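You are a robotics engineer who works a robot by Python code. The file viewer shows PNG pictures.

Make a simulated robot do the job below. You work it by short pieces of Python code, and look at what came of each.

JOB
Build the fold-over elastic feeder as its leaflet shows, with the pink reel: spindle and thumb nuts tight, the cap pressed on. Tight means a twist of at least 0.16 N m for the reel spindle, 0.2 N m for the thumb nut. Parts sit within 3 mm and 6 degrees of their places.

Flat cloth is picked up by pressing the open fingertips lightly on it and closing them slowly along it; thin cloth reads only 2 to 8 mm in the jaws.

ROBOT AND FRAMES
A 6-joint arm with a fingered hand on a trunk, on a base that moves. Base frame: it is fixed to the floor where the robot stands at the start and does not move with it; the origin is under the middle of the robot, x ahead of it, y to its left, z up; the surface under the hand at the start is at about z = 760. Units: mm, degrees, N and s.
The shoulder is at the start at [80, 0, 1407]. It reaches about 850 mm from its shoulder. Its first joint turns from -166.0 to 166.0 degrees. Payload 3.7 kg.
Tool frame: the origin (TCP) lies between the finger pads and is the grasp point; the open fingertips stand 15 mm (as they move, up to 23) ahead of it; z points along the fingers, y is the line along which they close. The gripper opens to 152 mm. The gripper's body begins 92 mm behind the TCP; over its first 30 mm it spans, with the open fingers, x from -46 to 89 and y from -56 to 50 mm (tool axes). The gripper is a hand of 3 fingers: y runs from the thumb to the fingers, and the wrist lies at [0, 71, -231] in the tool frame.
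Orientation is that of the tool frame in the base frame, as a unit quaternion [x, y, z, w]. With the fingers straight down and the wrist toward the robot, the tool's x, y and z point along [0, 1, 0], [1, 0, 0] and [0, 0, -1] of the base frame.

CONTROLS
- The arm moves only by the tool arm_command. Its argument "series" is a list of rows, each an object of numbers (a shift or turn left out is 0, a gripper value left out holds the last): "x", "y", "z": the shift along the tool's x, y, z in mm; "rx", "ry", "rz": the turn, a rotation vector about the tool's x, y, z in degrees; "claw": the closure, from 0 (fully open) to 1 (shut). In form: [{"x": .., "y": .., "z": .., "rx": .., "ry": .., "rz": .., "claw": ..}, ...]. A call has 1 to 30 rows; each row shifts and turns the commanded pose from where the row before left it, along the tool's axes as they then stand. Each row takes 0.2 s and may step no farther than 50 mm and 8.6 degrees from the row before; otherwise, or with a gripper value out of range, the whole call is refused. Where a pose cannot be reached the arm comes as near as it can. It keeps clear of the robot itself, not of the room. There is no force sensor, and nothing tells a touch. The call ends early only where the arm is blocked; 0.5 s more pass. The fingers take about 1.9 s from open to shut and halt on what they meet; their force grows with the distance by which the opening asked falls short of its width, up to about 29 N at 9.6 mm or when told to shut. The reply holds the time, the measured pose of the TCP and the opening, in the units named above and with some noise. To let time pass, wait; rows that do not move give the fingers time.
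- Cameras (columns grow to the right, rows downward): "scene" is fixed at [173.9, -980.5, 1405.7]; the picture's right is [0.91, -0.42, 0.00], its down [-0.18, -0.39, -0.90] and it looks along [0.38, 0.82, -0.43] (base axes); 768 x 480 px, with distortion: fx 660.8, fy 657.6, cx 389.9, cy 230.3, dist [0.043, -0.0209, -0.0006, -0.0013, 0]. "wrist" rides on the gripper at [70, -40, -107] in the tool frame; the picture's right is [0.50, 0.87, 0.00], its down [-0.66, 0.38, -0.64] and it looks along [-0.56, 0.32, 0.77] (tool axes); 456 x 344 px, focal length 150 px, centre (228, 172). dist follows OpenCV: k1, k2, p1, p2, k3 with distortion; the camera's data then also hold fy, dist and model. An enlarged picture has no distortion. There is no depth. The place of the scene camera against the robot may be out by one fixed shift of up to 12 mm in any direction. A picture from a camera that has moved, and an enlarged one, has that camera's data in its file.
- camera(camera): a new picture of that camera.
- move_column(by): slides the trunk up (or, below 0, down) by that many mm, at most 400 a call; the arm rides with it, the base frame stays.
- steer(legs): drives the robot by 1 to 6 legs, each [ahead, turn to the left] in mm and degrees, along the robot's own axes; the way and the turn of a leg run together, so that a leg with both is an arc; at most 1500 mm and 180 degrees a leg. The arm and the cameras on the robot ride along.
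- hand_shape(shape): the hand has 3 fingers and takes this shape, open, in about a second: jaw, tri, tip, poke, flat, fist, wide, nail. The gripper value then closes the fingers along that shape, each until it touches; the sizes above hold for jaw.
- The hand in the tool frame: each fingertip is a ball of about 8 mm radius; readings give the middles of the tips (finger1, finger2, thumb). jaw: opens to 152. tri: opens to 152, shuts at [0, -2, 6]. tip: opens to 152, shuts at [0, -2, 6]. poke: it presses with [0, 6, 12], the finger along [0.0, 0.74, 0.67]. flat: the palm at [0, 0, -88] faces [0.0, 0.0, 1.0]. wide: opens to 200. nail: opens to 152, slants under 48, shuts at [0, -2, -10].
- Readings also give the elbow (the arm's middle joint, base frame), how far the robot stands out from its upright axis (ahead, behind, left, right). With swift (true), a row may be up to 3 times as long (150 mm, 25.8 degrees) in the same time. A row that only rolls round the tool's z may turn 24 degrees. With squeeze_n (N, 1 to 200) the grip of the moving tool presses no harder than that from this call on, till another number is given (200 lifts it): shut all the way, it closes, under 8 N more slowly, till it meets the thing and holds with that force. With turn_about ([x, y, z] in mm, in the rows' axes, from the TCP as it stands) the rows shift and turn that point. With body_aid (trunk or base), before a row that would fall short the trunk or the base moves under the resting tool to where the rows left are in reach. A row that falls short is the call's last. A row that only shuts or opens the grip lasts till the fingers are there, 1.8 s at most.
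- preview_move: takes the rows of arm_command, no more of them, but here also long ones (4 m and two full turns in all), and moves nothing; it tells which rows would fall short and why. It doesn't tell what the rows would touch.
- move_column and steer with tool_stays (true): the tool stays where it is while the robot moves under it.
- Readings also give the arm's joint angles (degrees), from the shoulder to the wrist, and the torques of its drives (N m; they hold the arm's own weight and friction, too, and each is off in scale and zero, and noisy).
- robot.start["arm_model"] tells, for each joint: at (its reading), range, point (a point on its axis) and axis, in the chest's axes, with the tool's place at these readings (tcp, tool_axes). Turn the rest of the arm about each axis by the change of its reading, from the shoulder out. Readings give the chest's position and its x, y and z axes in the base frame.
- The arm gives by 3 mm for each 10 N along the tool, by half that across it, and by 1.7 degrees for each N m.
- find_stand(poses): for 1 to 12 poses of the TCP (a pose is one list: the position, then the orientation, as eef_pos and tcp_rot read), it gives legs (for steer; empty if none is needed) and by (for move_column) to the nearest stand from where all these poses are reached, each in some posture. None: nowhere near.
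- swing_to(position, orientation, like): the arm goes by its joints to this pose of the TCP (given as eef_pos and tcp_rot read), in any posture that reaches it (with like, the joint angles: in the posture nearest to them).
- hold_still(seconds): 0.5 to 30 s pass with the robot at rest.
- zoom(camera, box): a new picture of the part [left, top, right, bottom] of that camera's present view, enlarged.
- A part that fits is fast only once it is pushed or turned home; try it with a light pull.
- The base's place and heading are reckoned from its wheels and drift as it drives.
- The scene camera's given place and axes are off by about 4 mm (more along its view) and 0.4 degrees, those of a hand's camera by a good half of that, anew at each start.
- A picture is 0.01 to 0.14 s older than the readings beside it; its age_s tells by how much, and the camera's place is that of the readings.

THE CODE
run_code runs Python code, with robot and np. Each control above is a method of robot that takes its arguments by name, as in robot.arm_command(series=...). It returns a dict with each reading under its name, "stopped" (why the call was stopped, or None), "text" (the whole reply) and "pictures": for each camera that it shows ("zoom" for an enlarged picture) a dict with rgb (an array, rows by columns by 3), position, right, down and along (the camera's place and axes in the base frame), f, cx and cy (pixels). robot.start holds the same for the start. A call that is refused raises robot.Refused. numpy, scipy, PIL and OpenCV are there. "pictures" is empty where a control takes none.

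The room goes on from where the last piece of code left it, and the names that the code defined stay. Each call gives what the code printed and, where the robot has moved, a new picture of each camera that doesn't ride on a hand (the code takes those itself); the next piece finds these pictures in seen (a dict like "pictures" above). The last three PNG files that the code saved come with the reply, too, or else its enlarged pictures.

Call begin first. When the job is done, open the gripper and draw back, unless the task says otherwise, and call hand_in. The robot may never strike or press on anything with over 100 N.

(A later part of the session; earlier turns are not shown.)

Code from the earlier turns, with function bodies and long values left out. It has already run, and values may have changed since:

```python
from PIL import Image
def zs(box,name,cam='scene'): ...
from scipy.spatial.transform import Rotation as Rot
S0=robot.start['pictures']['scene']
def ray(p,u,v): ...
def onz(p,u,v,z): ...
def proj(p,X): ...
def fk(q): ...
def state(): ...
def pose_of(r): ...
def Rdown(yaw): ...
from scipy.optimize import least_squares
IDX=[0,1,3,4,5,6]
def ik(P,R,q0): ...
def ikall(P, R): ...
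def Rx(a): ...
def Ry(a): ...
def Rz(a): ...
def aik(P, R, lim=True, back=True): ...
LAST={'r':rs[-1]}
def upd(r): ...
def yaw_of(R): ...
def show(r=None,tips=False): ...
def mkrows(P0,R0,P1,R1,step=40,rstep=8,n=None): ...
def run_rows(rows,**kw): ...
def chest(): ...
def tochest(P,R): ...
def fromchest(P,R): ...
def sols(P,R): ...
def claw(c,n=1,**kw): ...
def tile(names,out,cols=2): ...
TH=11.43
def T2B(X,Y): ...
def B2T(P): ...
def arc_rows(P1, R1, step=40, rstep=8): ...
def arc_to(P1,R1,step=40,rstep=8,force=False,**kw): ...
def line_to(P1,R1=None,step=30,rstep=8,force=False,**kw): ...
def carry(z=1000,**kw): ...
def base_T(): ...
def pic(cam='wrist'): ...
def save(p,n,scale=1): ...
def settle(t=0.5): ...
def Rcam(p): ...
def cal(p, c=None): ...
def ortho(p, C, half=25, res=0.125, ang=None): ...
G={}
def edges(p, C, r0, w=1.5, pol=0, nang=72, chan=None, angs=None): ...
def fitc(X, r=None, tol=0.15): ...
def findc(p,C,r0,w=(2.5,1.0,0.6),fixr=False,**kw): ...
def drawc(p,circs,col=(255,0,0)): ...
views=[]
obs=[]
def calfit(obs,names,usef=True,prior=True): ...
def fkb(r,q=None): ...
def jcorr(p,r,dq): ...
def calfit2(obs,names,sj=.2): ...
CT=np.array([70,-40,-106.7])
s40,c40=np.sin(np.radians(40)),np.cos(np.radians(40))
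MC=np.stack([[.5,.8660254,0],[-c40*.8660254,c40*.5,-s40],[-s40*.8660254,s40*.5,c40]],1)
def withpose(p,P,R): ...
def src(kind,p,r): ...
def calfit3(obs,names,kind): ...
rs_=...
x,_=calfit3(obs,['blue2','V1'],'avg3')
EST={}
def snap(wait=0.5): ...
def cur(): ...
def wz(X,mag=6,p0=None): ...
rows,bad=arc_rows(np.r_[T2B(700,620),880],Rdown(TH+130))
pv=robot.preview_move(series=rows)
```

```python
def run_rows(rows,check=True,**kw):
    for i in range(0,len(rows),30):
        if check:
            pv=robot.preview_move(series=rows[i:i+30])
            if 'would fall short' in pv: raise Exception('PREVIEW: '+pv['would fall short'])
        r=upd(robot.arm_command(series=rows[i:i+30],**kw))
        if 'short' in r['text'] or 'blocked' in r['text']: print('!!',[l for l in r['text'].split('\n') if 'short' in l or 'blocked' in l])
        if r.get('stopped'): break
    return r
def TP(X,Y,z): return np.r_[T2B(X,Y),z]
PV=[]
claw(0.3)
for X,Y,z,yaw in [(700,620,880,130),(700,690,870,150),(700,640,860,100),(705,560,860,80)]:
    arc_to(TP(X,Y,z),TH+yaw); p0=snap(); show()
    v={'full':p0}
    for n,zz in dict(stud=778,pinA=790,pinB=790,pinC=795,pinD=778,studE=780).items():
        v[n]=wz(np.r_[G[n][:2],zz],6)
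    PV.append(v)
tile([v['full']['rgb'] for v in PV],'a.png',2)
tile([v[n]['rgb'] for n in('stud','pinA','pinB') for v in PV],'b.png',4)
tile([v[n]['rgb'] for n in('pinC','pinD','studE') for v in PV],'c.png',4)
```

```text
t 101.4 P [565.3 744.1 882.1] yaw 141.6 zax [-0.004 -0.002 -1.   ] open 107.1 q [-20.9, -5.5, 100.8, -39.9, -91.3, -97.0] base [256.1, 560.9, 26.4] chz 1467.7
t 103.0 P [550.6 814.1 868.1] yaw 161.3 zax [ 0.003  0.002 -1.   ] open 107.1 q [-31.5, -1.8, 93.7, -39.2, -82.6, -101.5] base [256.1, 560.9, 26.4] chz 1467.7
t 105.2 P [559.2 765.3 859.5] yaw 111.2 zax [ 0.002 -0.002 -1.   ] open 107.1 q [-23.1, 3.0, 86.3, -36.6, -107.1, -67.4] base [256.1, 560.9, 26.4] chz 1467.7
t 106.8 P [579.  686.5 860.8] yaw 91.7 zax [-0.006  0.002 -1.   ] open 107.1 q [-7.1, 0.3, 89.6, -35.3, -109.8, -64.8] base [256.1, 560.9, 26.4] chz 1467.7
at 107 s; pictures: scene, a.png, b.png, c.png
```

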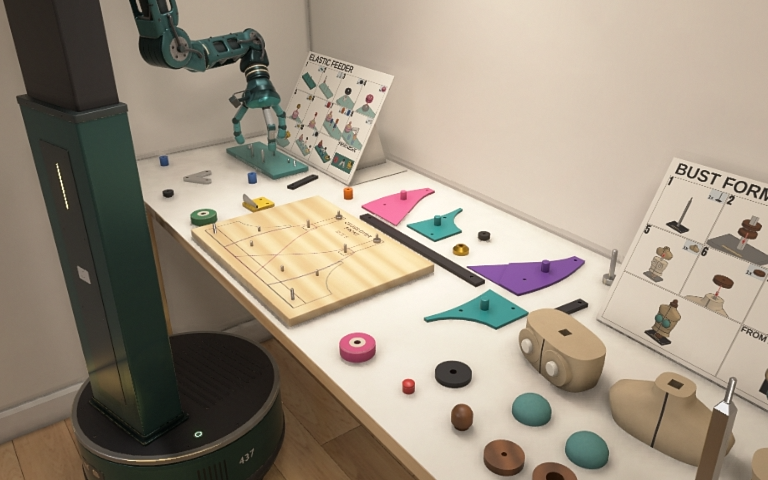

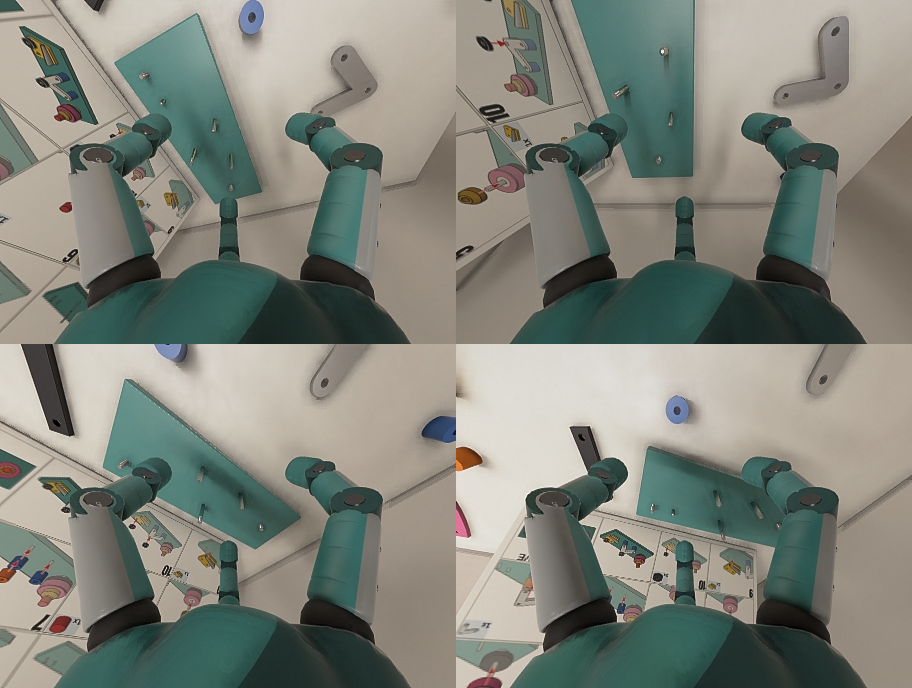

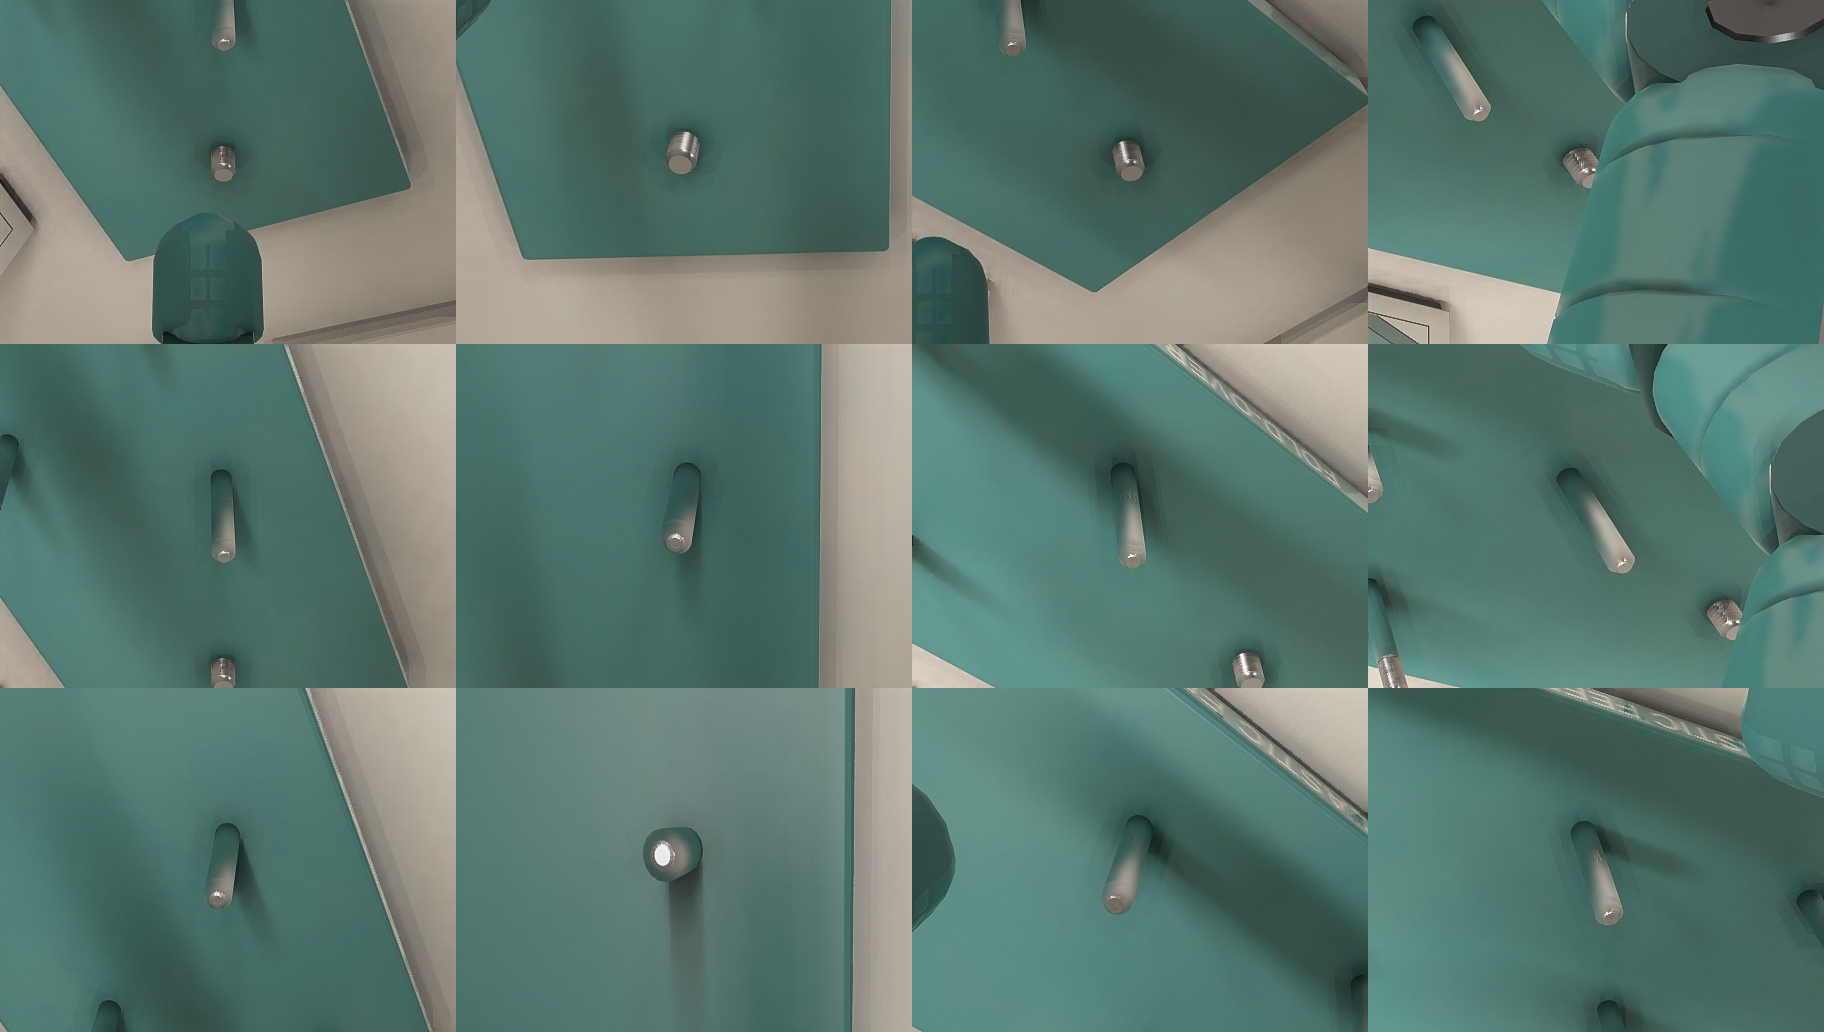

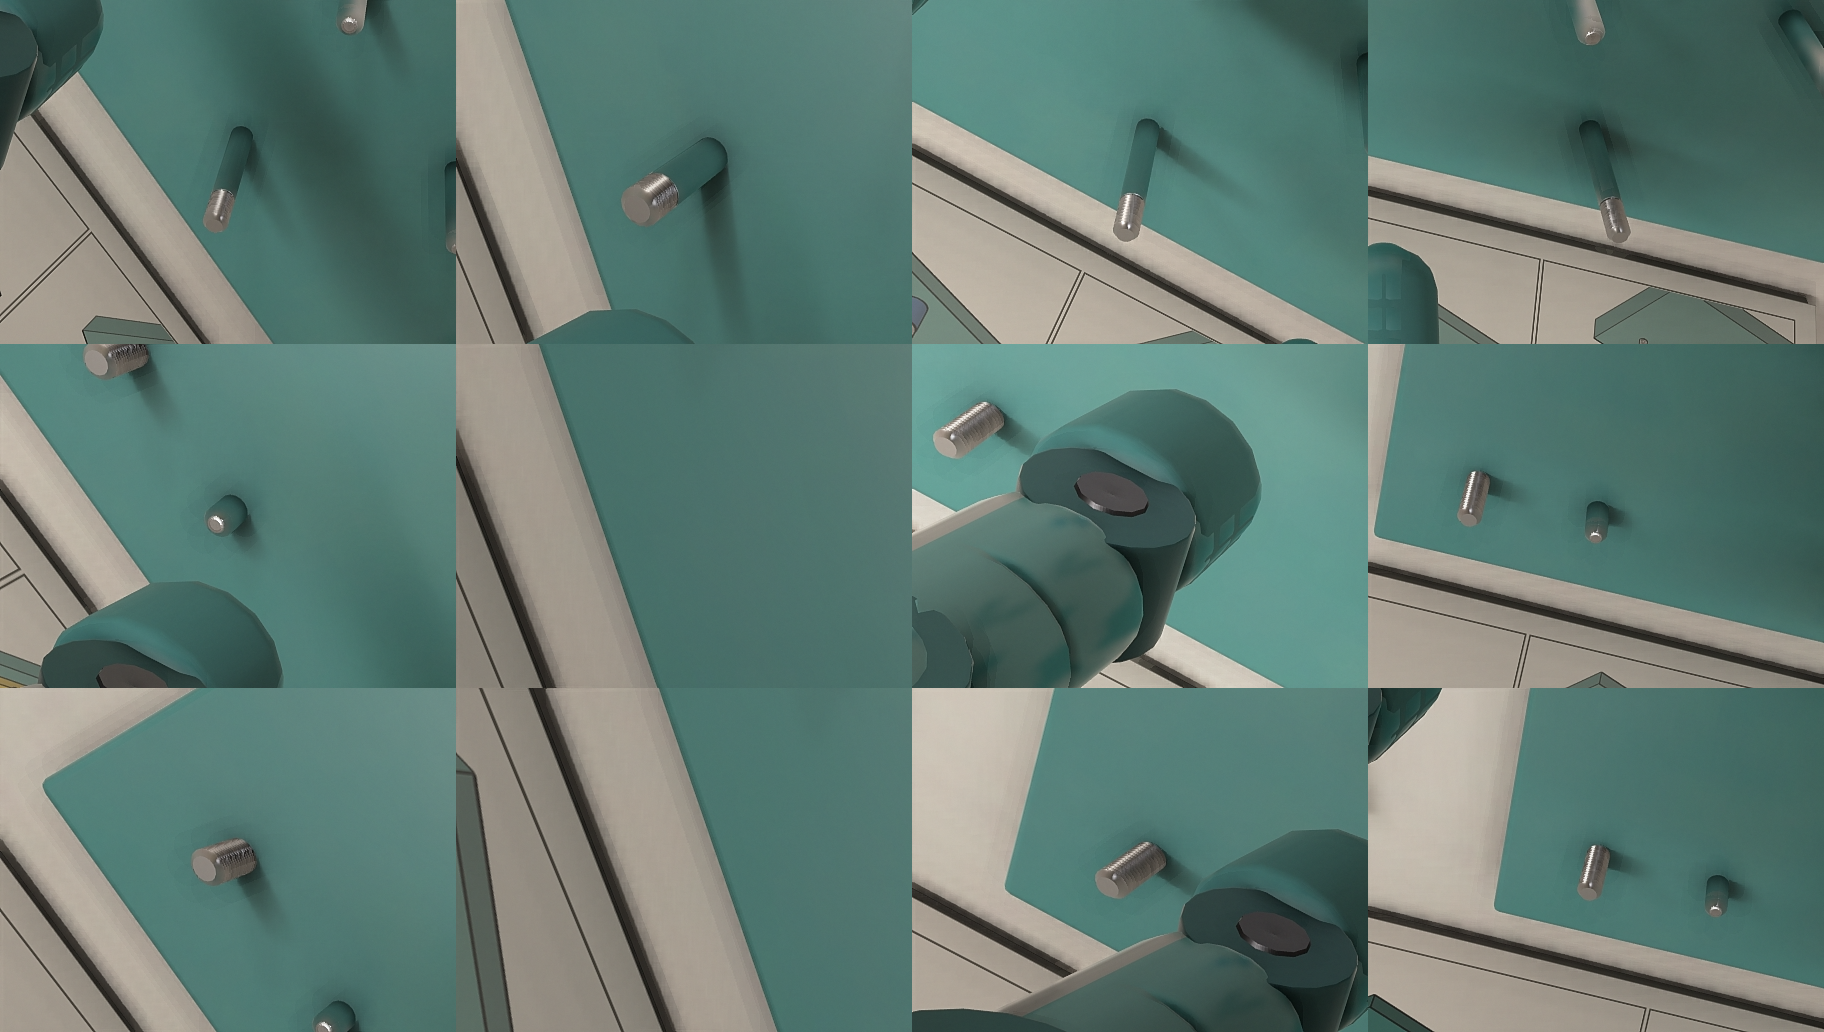

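```python
def tri(lst):
    A=np.zeros((3,3));b=np.zeros(3);rs=[]
    for p,u,v in lst:
        o,d=ray(p,u,v);M=np.eye(3)-np.outer(d,d);A+=M;b+=M@o;rs.append((o,M))
    X=np.linalg.solve(A,b); return X,np.array([np.linalg.norm(M@(X-o)) for o,M in rs])
px=dict(stud={0:(224,175),1:(224,164),2:(219,172),3:(220,179)},pinA={0:(224,212),1:(221,199),2:(221,217),3:(256,223)},pinB={0:(217,212),1:(206,168),2:(203,217),3:(243,230)},pinC={0:(214,224),1:(181,207),2:(214,233),3:(252,236)},pinD={0:(215,180),3:(227,193)},studE={0:(205,180),2:(196,197),3:(221,205)})
PIN={}
for n,d in px.items():
    X,e=tri([(PV[i][n],*uv) for i,uv in d.items()]); PIN[n]=X; print(n,X,B2T(X),e)
# plate corners
X,e=tri([(PV[0]['stud'],127,261),(PV[1]['stud'],68,259),(PV[2]['stud'],182,293)]);print('far back corner',B2T(X),e)
X,e=tri([(PV[0]['studE'],42,96),(PV[2]['studE'],93,201),(PV[3]['studE'],126,221)]);print('near back corner',B2T(X),e)
X,e=tri([(PV[0]['stud'],411,187),(PV[1]['stud'],433,250)]);print('far front corner',B2T(X),e)
# leaflet
X,e=tri([(PV[0]['stud'],35,230),(PV[3]['stud'],81,313)]);print('leaflet bottom left',B2T(X),e)
p=zs([262,40,402,195],'a.png')
print([B2T(onz(S0,u,v,760)) for u,v in ((272,148),(347,184))])
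for (u,v),Y in (((310.5,51),773),((394,75),382)):
    o,d=ray(S0,u,v); o=B2T(o); d=B2T(d); print('top',o+d*(Y-o[1])/d[1])
```

```text
stud [578.331 881.05  784.604] [741.46  748.969 784.604] [0.405 0.182 0.195 0.304]
pinA [568.44  805.888 811.596] [716.87  677.257 811.596] [0.449 0.16  0.22  0.519]
pinB [583.235 743.495 811.538] [719.006 613.17  811.538] [0.256 0.232 0.313 0.567]
pinC [624.727 786.033 816.443] [768.105 646.642 816.443] [0.45  0.342 0.153 0.732]
pinD [644.795 708.317 787.581] [772.375 566.49  787.581] [0.253 0.253]
studE [651.094 677.018 793.988] [772.346 534.564 793.988] [0.218 0.113 0.289]
far back corner [794.35  791.335 775.1  ] [0.276 0.176 0.134]
near back corner [801.149 512.15  776.436] [0.053 0.102 0.05 ]
far front corner [684.964 789.877 772.926] [0.151 0.151]
leaflet bottom left [824.031 771.741 766.83 ] [0.258 0.258]
[array([820.993, 773.114, 760.   ]), array([844.181, 388.371, 760.   ])]
top [ 972.206  773.    1033.803]
top [ 993.106  382.    1029.669]
at 107 s; pictures: a.png
```

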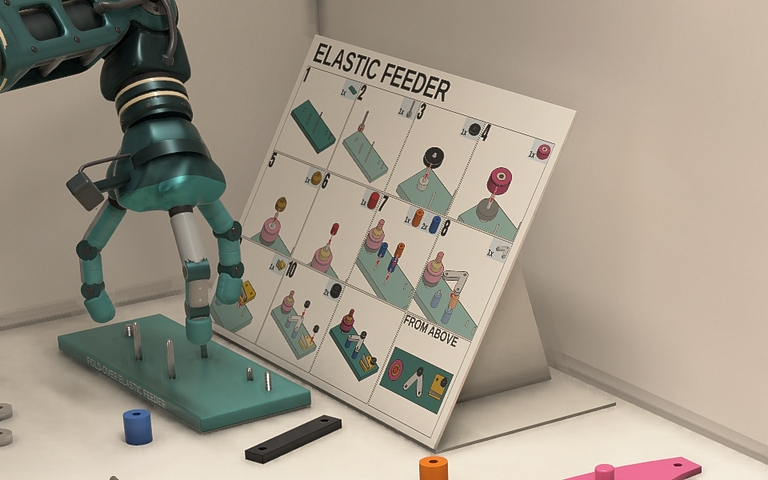

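```python
print([B2T(onz(S0,u,v,760)) for u,v in ((400,168),(602,248),(609,283),(598,319))])
PIN0={k:v.copy() for k,v in PIN.items()}
def drive(X,Y,hd,Xs=200):
    # table frame; back out, run along the table with heading +-90 (always +90, reversing if needed), go in
    b=base_T(); legs=[]
    h=np.radians(b[2]); back=max(0,(b[0]-Xs)/np.cos(h))
    A=b[:2]-back*np.array([np.cos(h),np.sin(h)])
    h2=np.radians(hd); fw=max(0,(X-Xs)/np.cos(h2)); B=np.array([X,Y])-fw*np.array([np.cos(h2),np.sin(h2)])
    d=B-A; L=np.linalg.norm(d); a=np.degrees(np.arctan2(d[1],d[0]))
    if a<0: a+=180; L=-L
    if back>1: legs.append([-back,0])
    legs+=[[0,a-b[2]],[L,0],[0,hd-a]]
    r=upd(robot.steer(legs=[[float(u),float(v)] for u,v in legs]))
    if fw>1 and not r.get('stopped'):
        b=base_T(); d=np.array([X,Y])-b[:2]; a=np.degrees(np.arctan2(d[1],d[0])); legs=[]
        if abs(a-b[2])>1 and abs(a-hd)<6: legs.append([0,float(a-b[2])])
        legs.append([float(np.linalg.norm(d)),0])
        r=upd(robot.steer(legs=legs))
    print('base',base_T()); return r
arc_to(TP(690,520,930),TH+125)
carry(z=980)
drive(385,-190,-10); show()
```

```text
[array([1030.964,  403.842,  760.   ]), array([1082.229, -245.471,  760.   ]), array([ 970.994, -348.094,  760.   ]), array([ 850.854, -416.41 ,  760.   ])]
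base [ 382.053 -206.507   -9.73 ]
t 124.0 P [ 665.8 -407.4  980.3] yaw 71.5 zax [ 0.006 -0.003 -1.   ] open 107.1 q [49.0, 1.0, 115.0, -34.4, -93.1, -128.0] base [415.4, -126.7, 1.7] chz 1467.2
at 124 s; pictures: scene
```

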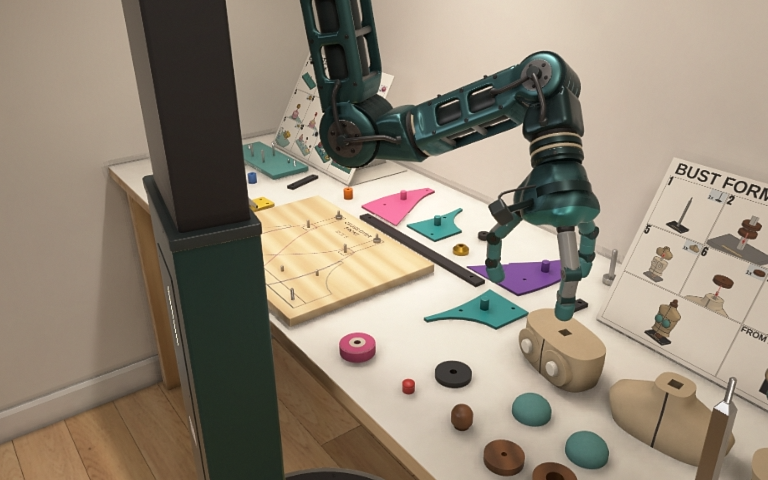

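```python
def yawrange(P,dz=0):
    ok=[]
    for yaw in range(-180,180,5):
        qs=[q for q in sols(np.array(P)-[0,0,dz],Rdown(TH+yaw)) if q[1]>-18 and q[5]>-113]
        ok.append(bool(qs))
    segs=[];s=None
    for i,o in enumerate(ok+[False]):
        if o and s is None: s=i
        if not o and s is not None: segs.append((-180+5*s,-180+5*(i-1))); s=None
    return segs
for dz in (0,-80,-140,-180,-220,-260):
    print(1467+dz,[yawrange(TP(X,Y,z),dz) for X,Y,z in ((860,-240,900),(970,-348,776),(970,-348,880))])
arc_to(TP(800,-220,980),TH+115)
upd(robot.move_column(by=-80)); show()
arc_to(TP(860,-240,890),TH+75); p0=snap(); show(); save(p0,'a.png',2)
p=wz(TP(970,-348,790),4); save(p,'b.png',2)
```

```text
1467 [[(-175, -60), (55, 170)], [], [(-180, -145), (115, 160), (175, 175)]]
1387 [[(-175, -90), (85, 170)], [(-180, -165), (135, 160), (170, 175)], [(-180, -100), (75, 160), (175, 175)]]
1327 [[(-170, -105), (100, 165)], [(-180, -125), (95, 160), (175, 175)], [(-180, -80), (50, 155), (175, 175)]]
1287 [[(-170, -120), (115, 165)], [(-180, -105), (75, 160), (175, 175)], [(-180, -85), (55, 155), (175, 175)]]
1247 [[(-170, -135), (130, 165)], [(-180, -90), (60, 155), (175, 175)], [(-180, -100), (75, 155), (175, 175)]]
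1207 [[(-165, -165), (160, 160)], [(-180, -75), (45, 155), (175, 175)], [(-180, -115), (85, 155)]]
t 128.2 P [830.7 -57.2 899.6] yaw 126.5 zax [-0.002 -0.001 -1.   ] open 107.1 q [-21.4, 5.7, 109.3, -39.4, -100.9, -116.1] base [415.6, -126.7, 1.8] chz 1386.6
Traceback (most recent call last):
  File "code24", line 16, in <module>
    arc_to(TP(860,-240,890),TH+75); p0=snap(); show(); save(p0,'a.png',2)
    ~~~~~~^^^^^^^^^^^^^^^^^^^^^^^^
  File "code11", line 30, in arc_to
    if bad and not force: raise Exception(f'unreachable rows {bad} of {len(rows)}')
                          ^^^^^^^^^^^^^^^^^^^^^^^^^^^^^^^^^^^^^^^^^^^^^^^^^^^^^^^^^
Exception: unreachable rows [6] of 6
at 128 s; pictures: scene
```

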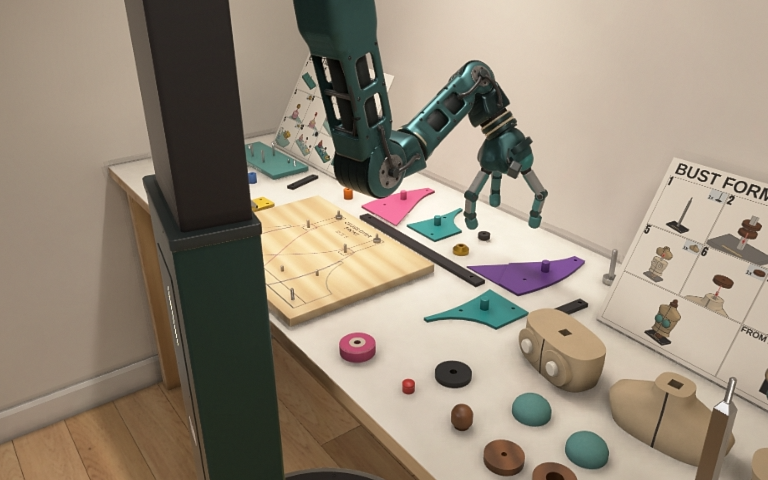

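```python
arc_to(TP(880,-240,880),TH+82); pA=snap(); show()
zA=wz(TP(970,-348,790),3)
arc_to(TP(925,-270,850),TH+85); pB=snap(); show()
zB=wz(TP(970,-348,790),3)
tile([np.array(Image.fromarray(p['rgb']).resize((912,688),Image.LANCZOS)) for p in (pA,pB,zA,zB)],'a.png')
p=zs([560,150,768,330],'b.png')
```

```text
t 130.1 P [911.6 -63.8 879.8] yaw 93.3 zax [-0.004 -0.004 -1.   ] open 107.1 q [-16.3, 24.1, 78.4, -41.3, -109.0, -87.1] base [415.5, -126.7, 1.8] chz 1386.6
t 131.5 P [956.8 -81.9 848.9] yaw 96.3 zax [-0.     0.004 -1.   ] open 107.1 q [-12.4, 31.6, 58.6, -39.5, -95.1, -84.2] base [415.5, -126.7, 1.8] chz 1385.6
at 131 s; pictures: scene, a.png, b.png
```

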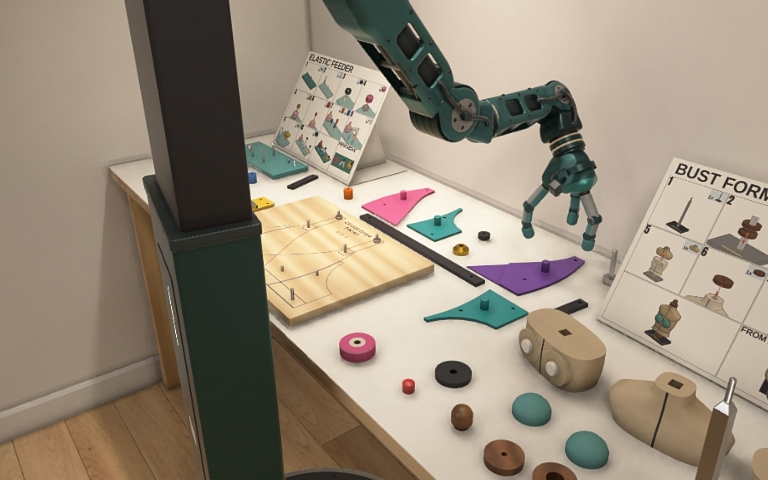

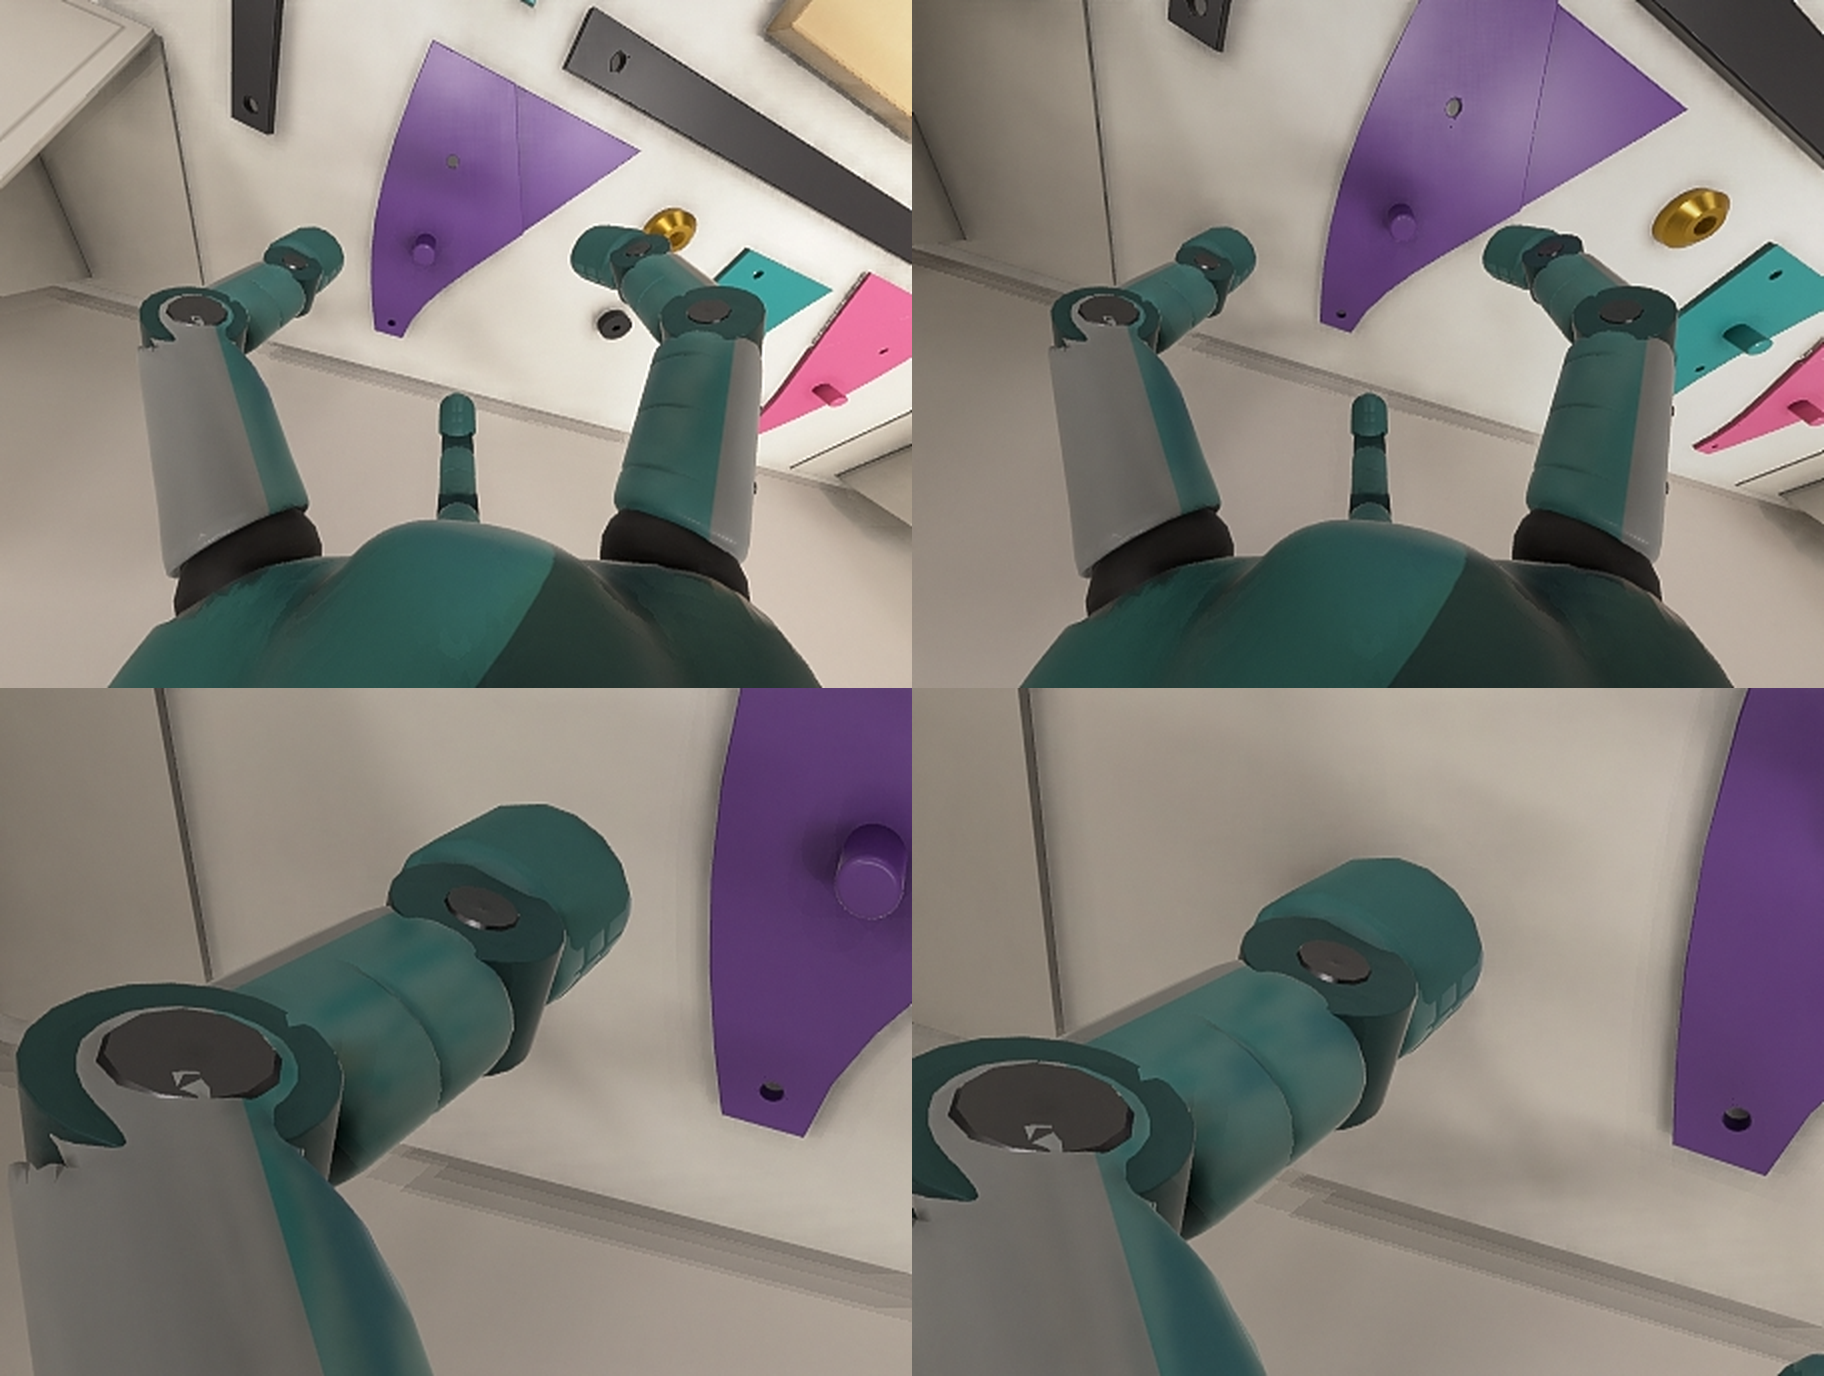

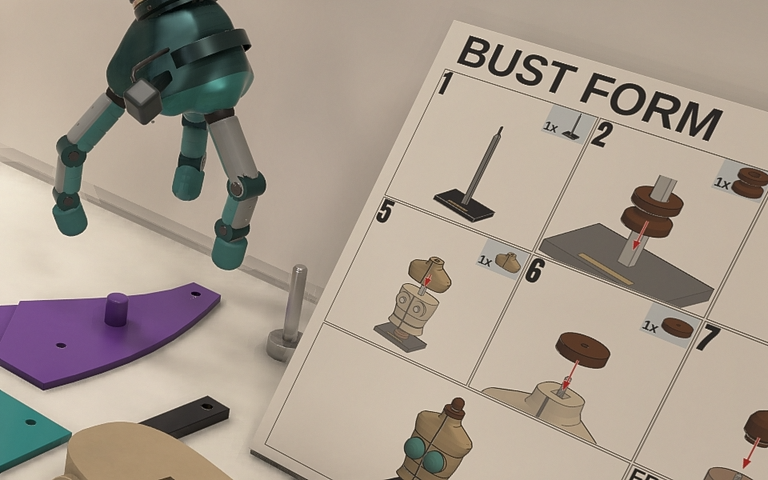

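```python
print('plate edge',[B2T(onz(pA,u/2,v/2,761)) for u,v in ((160,38),(203,285))],[B2T(onz(pB,u/2,v/2,761)) for u,v in ((173,0),(198,280))])
print('corner',B2T(onz(pA,153/2,30/2,764)))
o,d=ray(pA,0,188/2);o=B2T(o);d=B2T(d)
for Y in(-410,-420,-430): print('edge pt',o+d*(Y-o[1])/d[1])
print('wall',[B2T(onz(pA,u/2,v/2,760)) for u,v in ((270,345),(630,425))])
claw(.5)
arc_to(TP(900,-300,850),TH+80); pC=snap(); show()
zC=wz(TP(970,-348,790),4)
tile([np.array(Image.fromarray(p['rgb']).resize((912,688),Image.LANCZOS)) for p in (pC,zC)],'a.png')
```

```text
plate edge [array([ 844.027, -426.045,  761.   ]), array([1000.565, -423.735,  761.   ])] [array([ 873.395, -424.87 ,  761.   ]), array([1019.45 , -425.931,  761.   ])]
corner [ 841.498 -426.733  764.   ]
edge pt [ 888.84  -410.     871.937]
edge pt [ 894.846 -420.     863.563]
edge pt [ 900.852 -430.     855.188]
wall [array([1051.665, -371.671,  760.   ]), array([1024.803,   54.275,  760.   ])]
t 134.0 P [ 941.6 -117.7  851.7] yaw 91.7 zax [ 0.006 -0.006 -1.   ] open 76.6 q [-8.6, 27.5, 65.9, -40.2, -98.1, -85.4] base [415.5, -126.7, 1.8] chz 1385.6
at 134 s; pictures: scene, a.png
```

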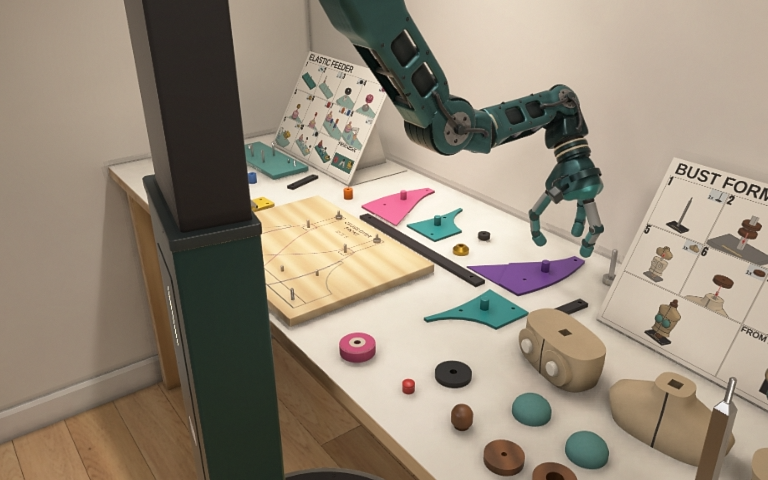

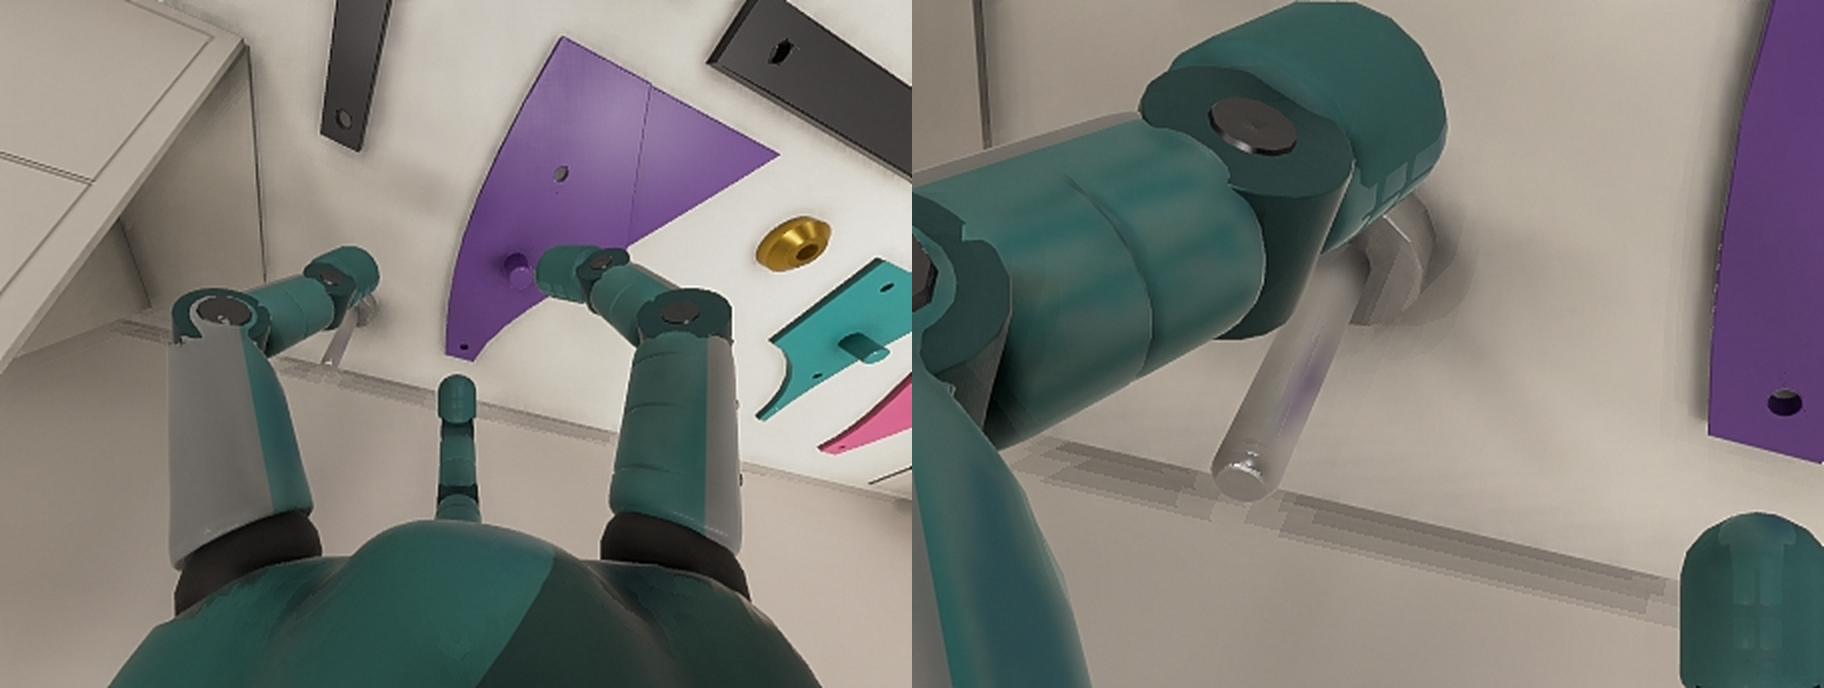

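```python
for dz in (-80,-100,-120,-140):
    print(1386+dz,[yawrange(TP(X,Y,z),dz) for X,Y,z in ((930,-330,870),(958,-358,776),(958,-358,860),(900,-280,900))])
line_to(TP(935,-330,870),TH+80)
r=upd(robot.move_column(by=-90,tool_stays=True)); 
pD=snap(); show()
zD=wz(TP(958,-358,795),4)
tile([np.array(Image.fromarray(p['rgb']).resize((912,688),Image.LANCZOS)) for p in (pD,zD)],'a.png')
```

```text
1306 [[(-180, -100), (70, 155), (175, 175)], [(-180, -100), (70, 155), (175, 175)], [(-180, -65), (35, 155), (175, 175)], [(-175, -110), (95, 160)]]
1286 [[(-180, -105), (80, 155)], [(-180, -95), (60, 155), (175, 175)], [(-180, -90), (60, 155), (175, 175)], [(-175, -115), (100, 160)]]
1266 [[(-180, -110), (85, 155)], [(-180, -85), (55, 155), (175, 175)], [(-180, -95), (65, 155), (175, 175)], [(-175, -120), (105, 160)]]
1246 [[(-180, -115), (90, 155)], [(-180, -75), (45, 155), (175, 175)], [(-180, -105), (75, 155), (175, 175)], [(-175, -130), (115, 160)]]
t 137.4 P [ 981.2 -139.   869.4] yaw 90.9 zax [-0.006 -0.002 -1.   ] open 76.6 q [-5.0, 36.6, 72.8, -42.4, -108.5, -98.9] base [415.5, -126.7, 1.8] chz 1299.3
at 137 s; pictures: scene, a.png
```

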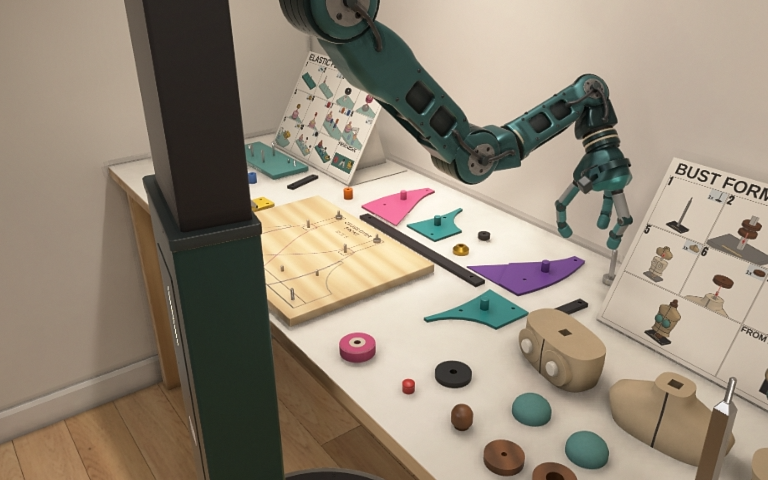

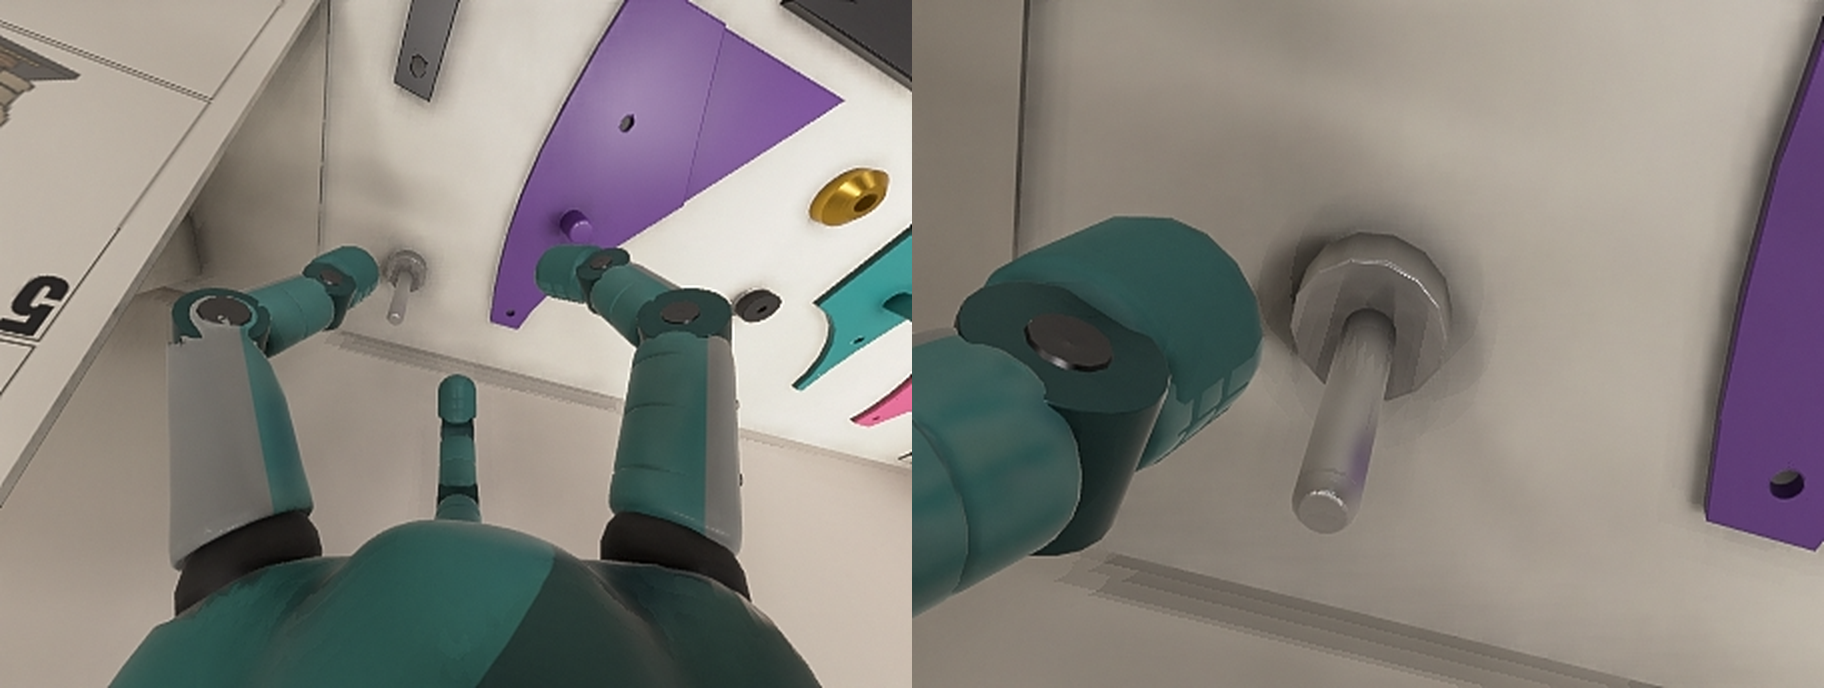

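```python
X,e=tri([(zC,164,240.5),(zD,205.5,256)]); print(B2T(X),e)
def onaxis(p,u,v,xy):
    o,d=ray(p,u,v); t=((np.array(xy[:2])-o[:2])@d[:2])/(d[:2]@d[:2]); Q=o+t*d; return Q,np.linalg.norm(Q[:2]-xy[:2])
Q,e=onaxis(zD,229,165.5,X); print('foot top',B2T(Q),e)
print('foot dia',np.linalg.norm(onz(zD,(1291-912)/2,322/2,Q[2])-onz(zD,(1449-912)/2,335/2,Q[2])))
print('shaft dia',np.linalg.norm(onz(zD,(1295-912)/2,490/2,X[2]-3)-onz(zD,(1359-912)/2,500/2,X[2]-3)))
print('foot bottom',[B2T(onz(zD,(1372-912)/2,233/2,z)) for z in (758,760,762)])
SP=X.copy()
# leaflet edge as the meet of two planes
def plane(p,a,b):
    o,d1=ray(p,*a);_,d2=ray(p,*b);n=np.cross(d1,d2);return o,n/np.linalg.norm(n)
o2,n2=plane(pD,(318/2,0),(0,505/2))
for pp,pts in ((pA,[(155/2,36/2),(0,188/2)]),(pC,[(245/2,42/2),(0,375/2)])):
    for uv in pts:
        o,d=ray(pp,*uv); print('edge',B2T(o+d*((o2-o)@n2)/(d@n2)))
for uv in ((318/2,0),(150/2,265/2),(0,505/2)):
    o,d=ray(pD,*uv);o=B2T(o);d=B2T(d);print(o+d*(-425-o[1])/d[1])
print('brass',B2T(onz(pD,848/2,197/2,770)),'nut',B2T(onz(pD,759/2,306/2,772)),'knob',B2T(onz(pD,580/2,230/2,785)))
```

```text
[ 968.018 -357.635  828.764] [0.04 0.04]
foot top [ 968.018 -357.629  770.712] 0.00575125225356896
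foot dia 29.168148412144433
shaft dia 9.55456750083761
foot bottom [array([ 955.146, -361.924,  758.   ]), array([ 954.256, -361.895,  760.   ]), array([ 953.367, -361.866,  762.   ])]
edge [ 844.212 -428.6    760.606]
edge [ 898.355 -425.843  858.67 ]
edge [ 842.436 -429.156  756.115]
edge [ 924.486 -427.304  898.368]
[ 848.807 -425.     778.127]
[ 920.235 -425.     898.176]
[ 950.851 -425.     948.748]
brass [ 822.022 -105.367  770.   ] nut [899.954 -84.189 772.   ] knob [ 894.062 -262.166  785.   ]
at 137 s; pictures: none, as the robot has not moved
```

```python
for u,v in ((1108,553),(1100,590),(1640,686),(1500,650),(1480,672)):
    print(B2T(onz(zD,(u-912)/2,v/2,760)))
print('purple end',B2T(onz(zD,(1760-912)/2,537/2,765)))
p=zs([470,190,610,280],'a.png')
for u,v in ((300,150),(500,250),(700,340)): print(B2T(onz(p,u,v,760)))
z2=wz(TP(1060,-300,760),3); save(z2,'b.png',2)
for X in (1040,1060,1080,1100): print(X,proj(z2,[TP(X,-340,760),TP(X,-250,760)])*2, proj(p,[TP(X+5,-200,760),TP(X+5,0,760)]))
```

```text
[1046.489 -400.141  760.   ]
[1058.031 -400.759  760.   ]
[1045.247 -272.074  760.   ]
[1045.289 -308.325  760.   ]
[1053.79  -310.764  760.   ]
purple end [ 990.734 -266.021  765.   ]
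[1061.51   -39.926  760.   ]
[1055.107 -159.108  760.   ]
[1056.347 -259.771  760.   ]
1040 [[354.702 269.497]
 [619.191 338.641]] [[561.756 292.128]
 [208.712 128.825]]
1060 [[339.92  314.464]
 [595.086 378.07 ]] [[594.041 279.109]
 [240.393 118.1  ]]
1080 [[326.313 355.853]
 [572.782 414.554]] [[625.853 266.281]
 [271.652 107.518]]
1100 [[313.747 394.076]
 [552.084 448.411]] [[657.201 253.639]
 [302.497  97.076]]
at 137 s; pictures: a.png, b.png
```

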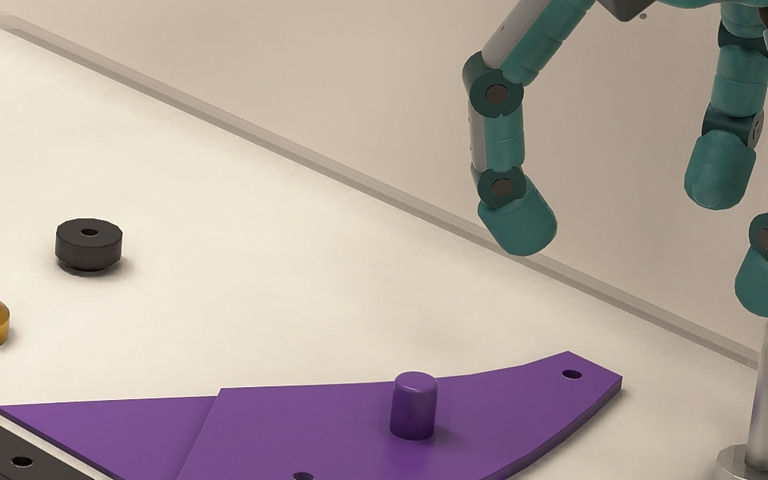

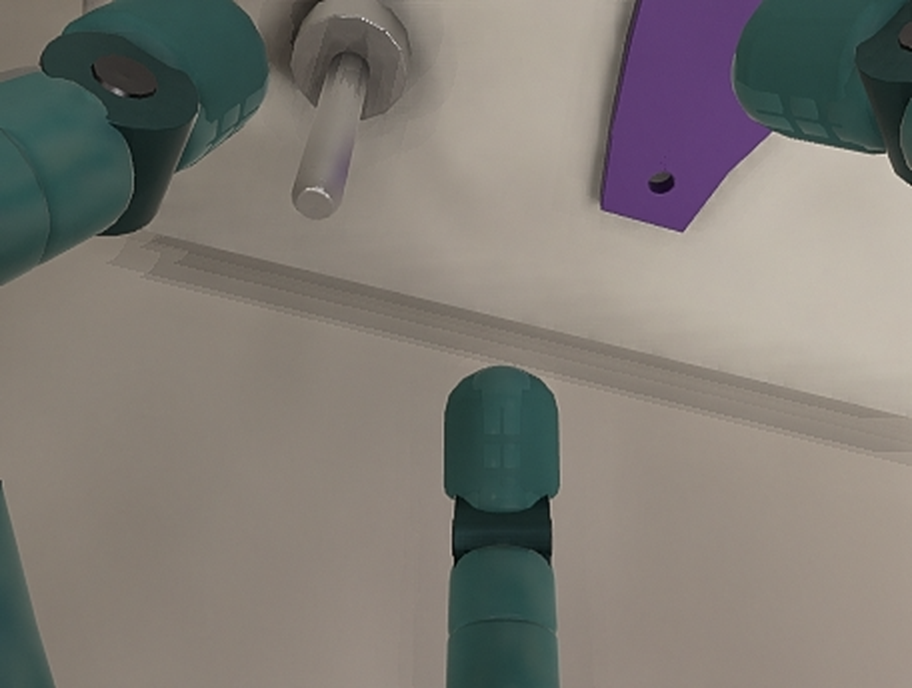

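```python
def goto(P,R,tol=0.5,n=2,step=30,**kw):
    R=R if isinstance(R,Rot) else Rdown(R)
    line_to(P,R,step=step,**kw)
    for i in range(n):
        snap(); P0,R0=cur()
        if np.linalg.norm(P0-P)<tol and np.degrees((R0.inv()*R).magnitude())<0.35: break
        if i<n-1: line_to(P,R,step=step,**kw)
    P0,R0=cur(); print('goto err',P0-P,'%.2f deg'%np.degrees((R0.inv()*R).magnitude()))
claw(.68); 
line_to(TP(945,-340,858),TH+82)
upd(robot.move_column(by=-22,tool_stays=True))
goto(np.r_[SP[:2],856],TH+82); show(tips=True)
p1=EST['p']; z1=wz(np.r_[SP[:2],800],3)
line_to(np.r_[SP[:2],815],TH+82,step=15); snap(); show()
p2=EST['p']; z2=wz(np.r_[SP[:2],790],3)
def up(im,s=2): return np.array(Image.fromarray(im).resize((im.shape[1]*s,im.shape[0]*s),Image.LANCZOS))
cs=[(np.r_[SP[:2],770.7],14.6),(SP,3.5)]
tile([up(p1['rgb']),up(drawc(z1,cs)),up(p2['rgb']),up(drawc(z2,cs))],'a.png')
```

```text
goto err [-0.05  -0.104 -0.123] 0.36 deg
t 142.5 P [1018.8 -160.8  855.8] yaw 93.1 zax [ 0.002 -0.004 -1.   ] open 47.0 q [-2.5, 43.6, 61.4, -41.3, -102.1, -99.1] base [415.6, -126.7, 1.8] chz 1275.0
   tips [[28.2, 15.5, 5.8], [-27.6, 16.0, 5.8], [-0.3, -31.7, 6.1]] tq [-1.26, 15.53, 0.79, 2.99, -0.46, 0.06, -0.08]
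t 144.1 P [1020.6 -160.9  815.7] yaw 93.7 zax [-0.002 -0.002 -1.   ] open 47.0 q [-2.4, 43.0, 54.0, -40.4, -95.6, -94.2] base [415.5, -126.7, 1.8] chz 1275.0
at 144 s; pictures: scene, a.png
```

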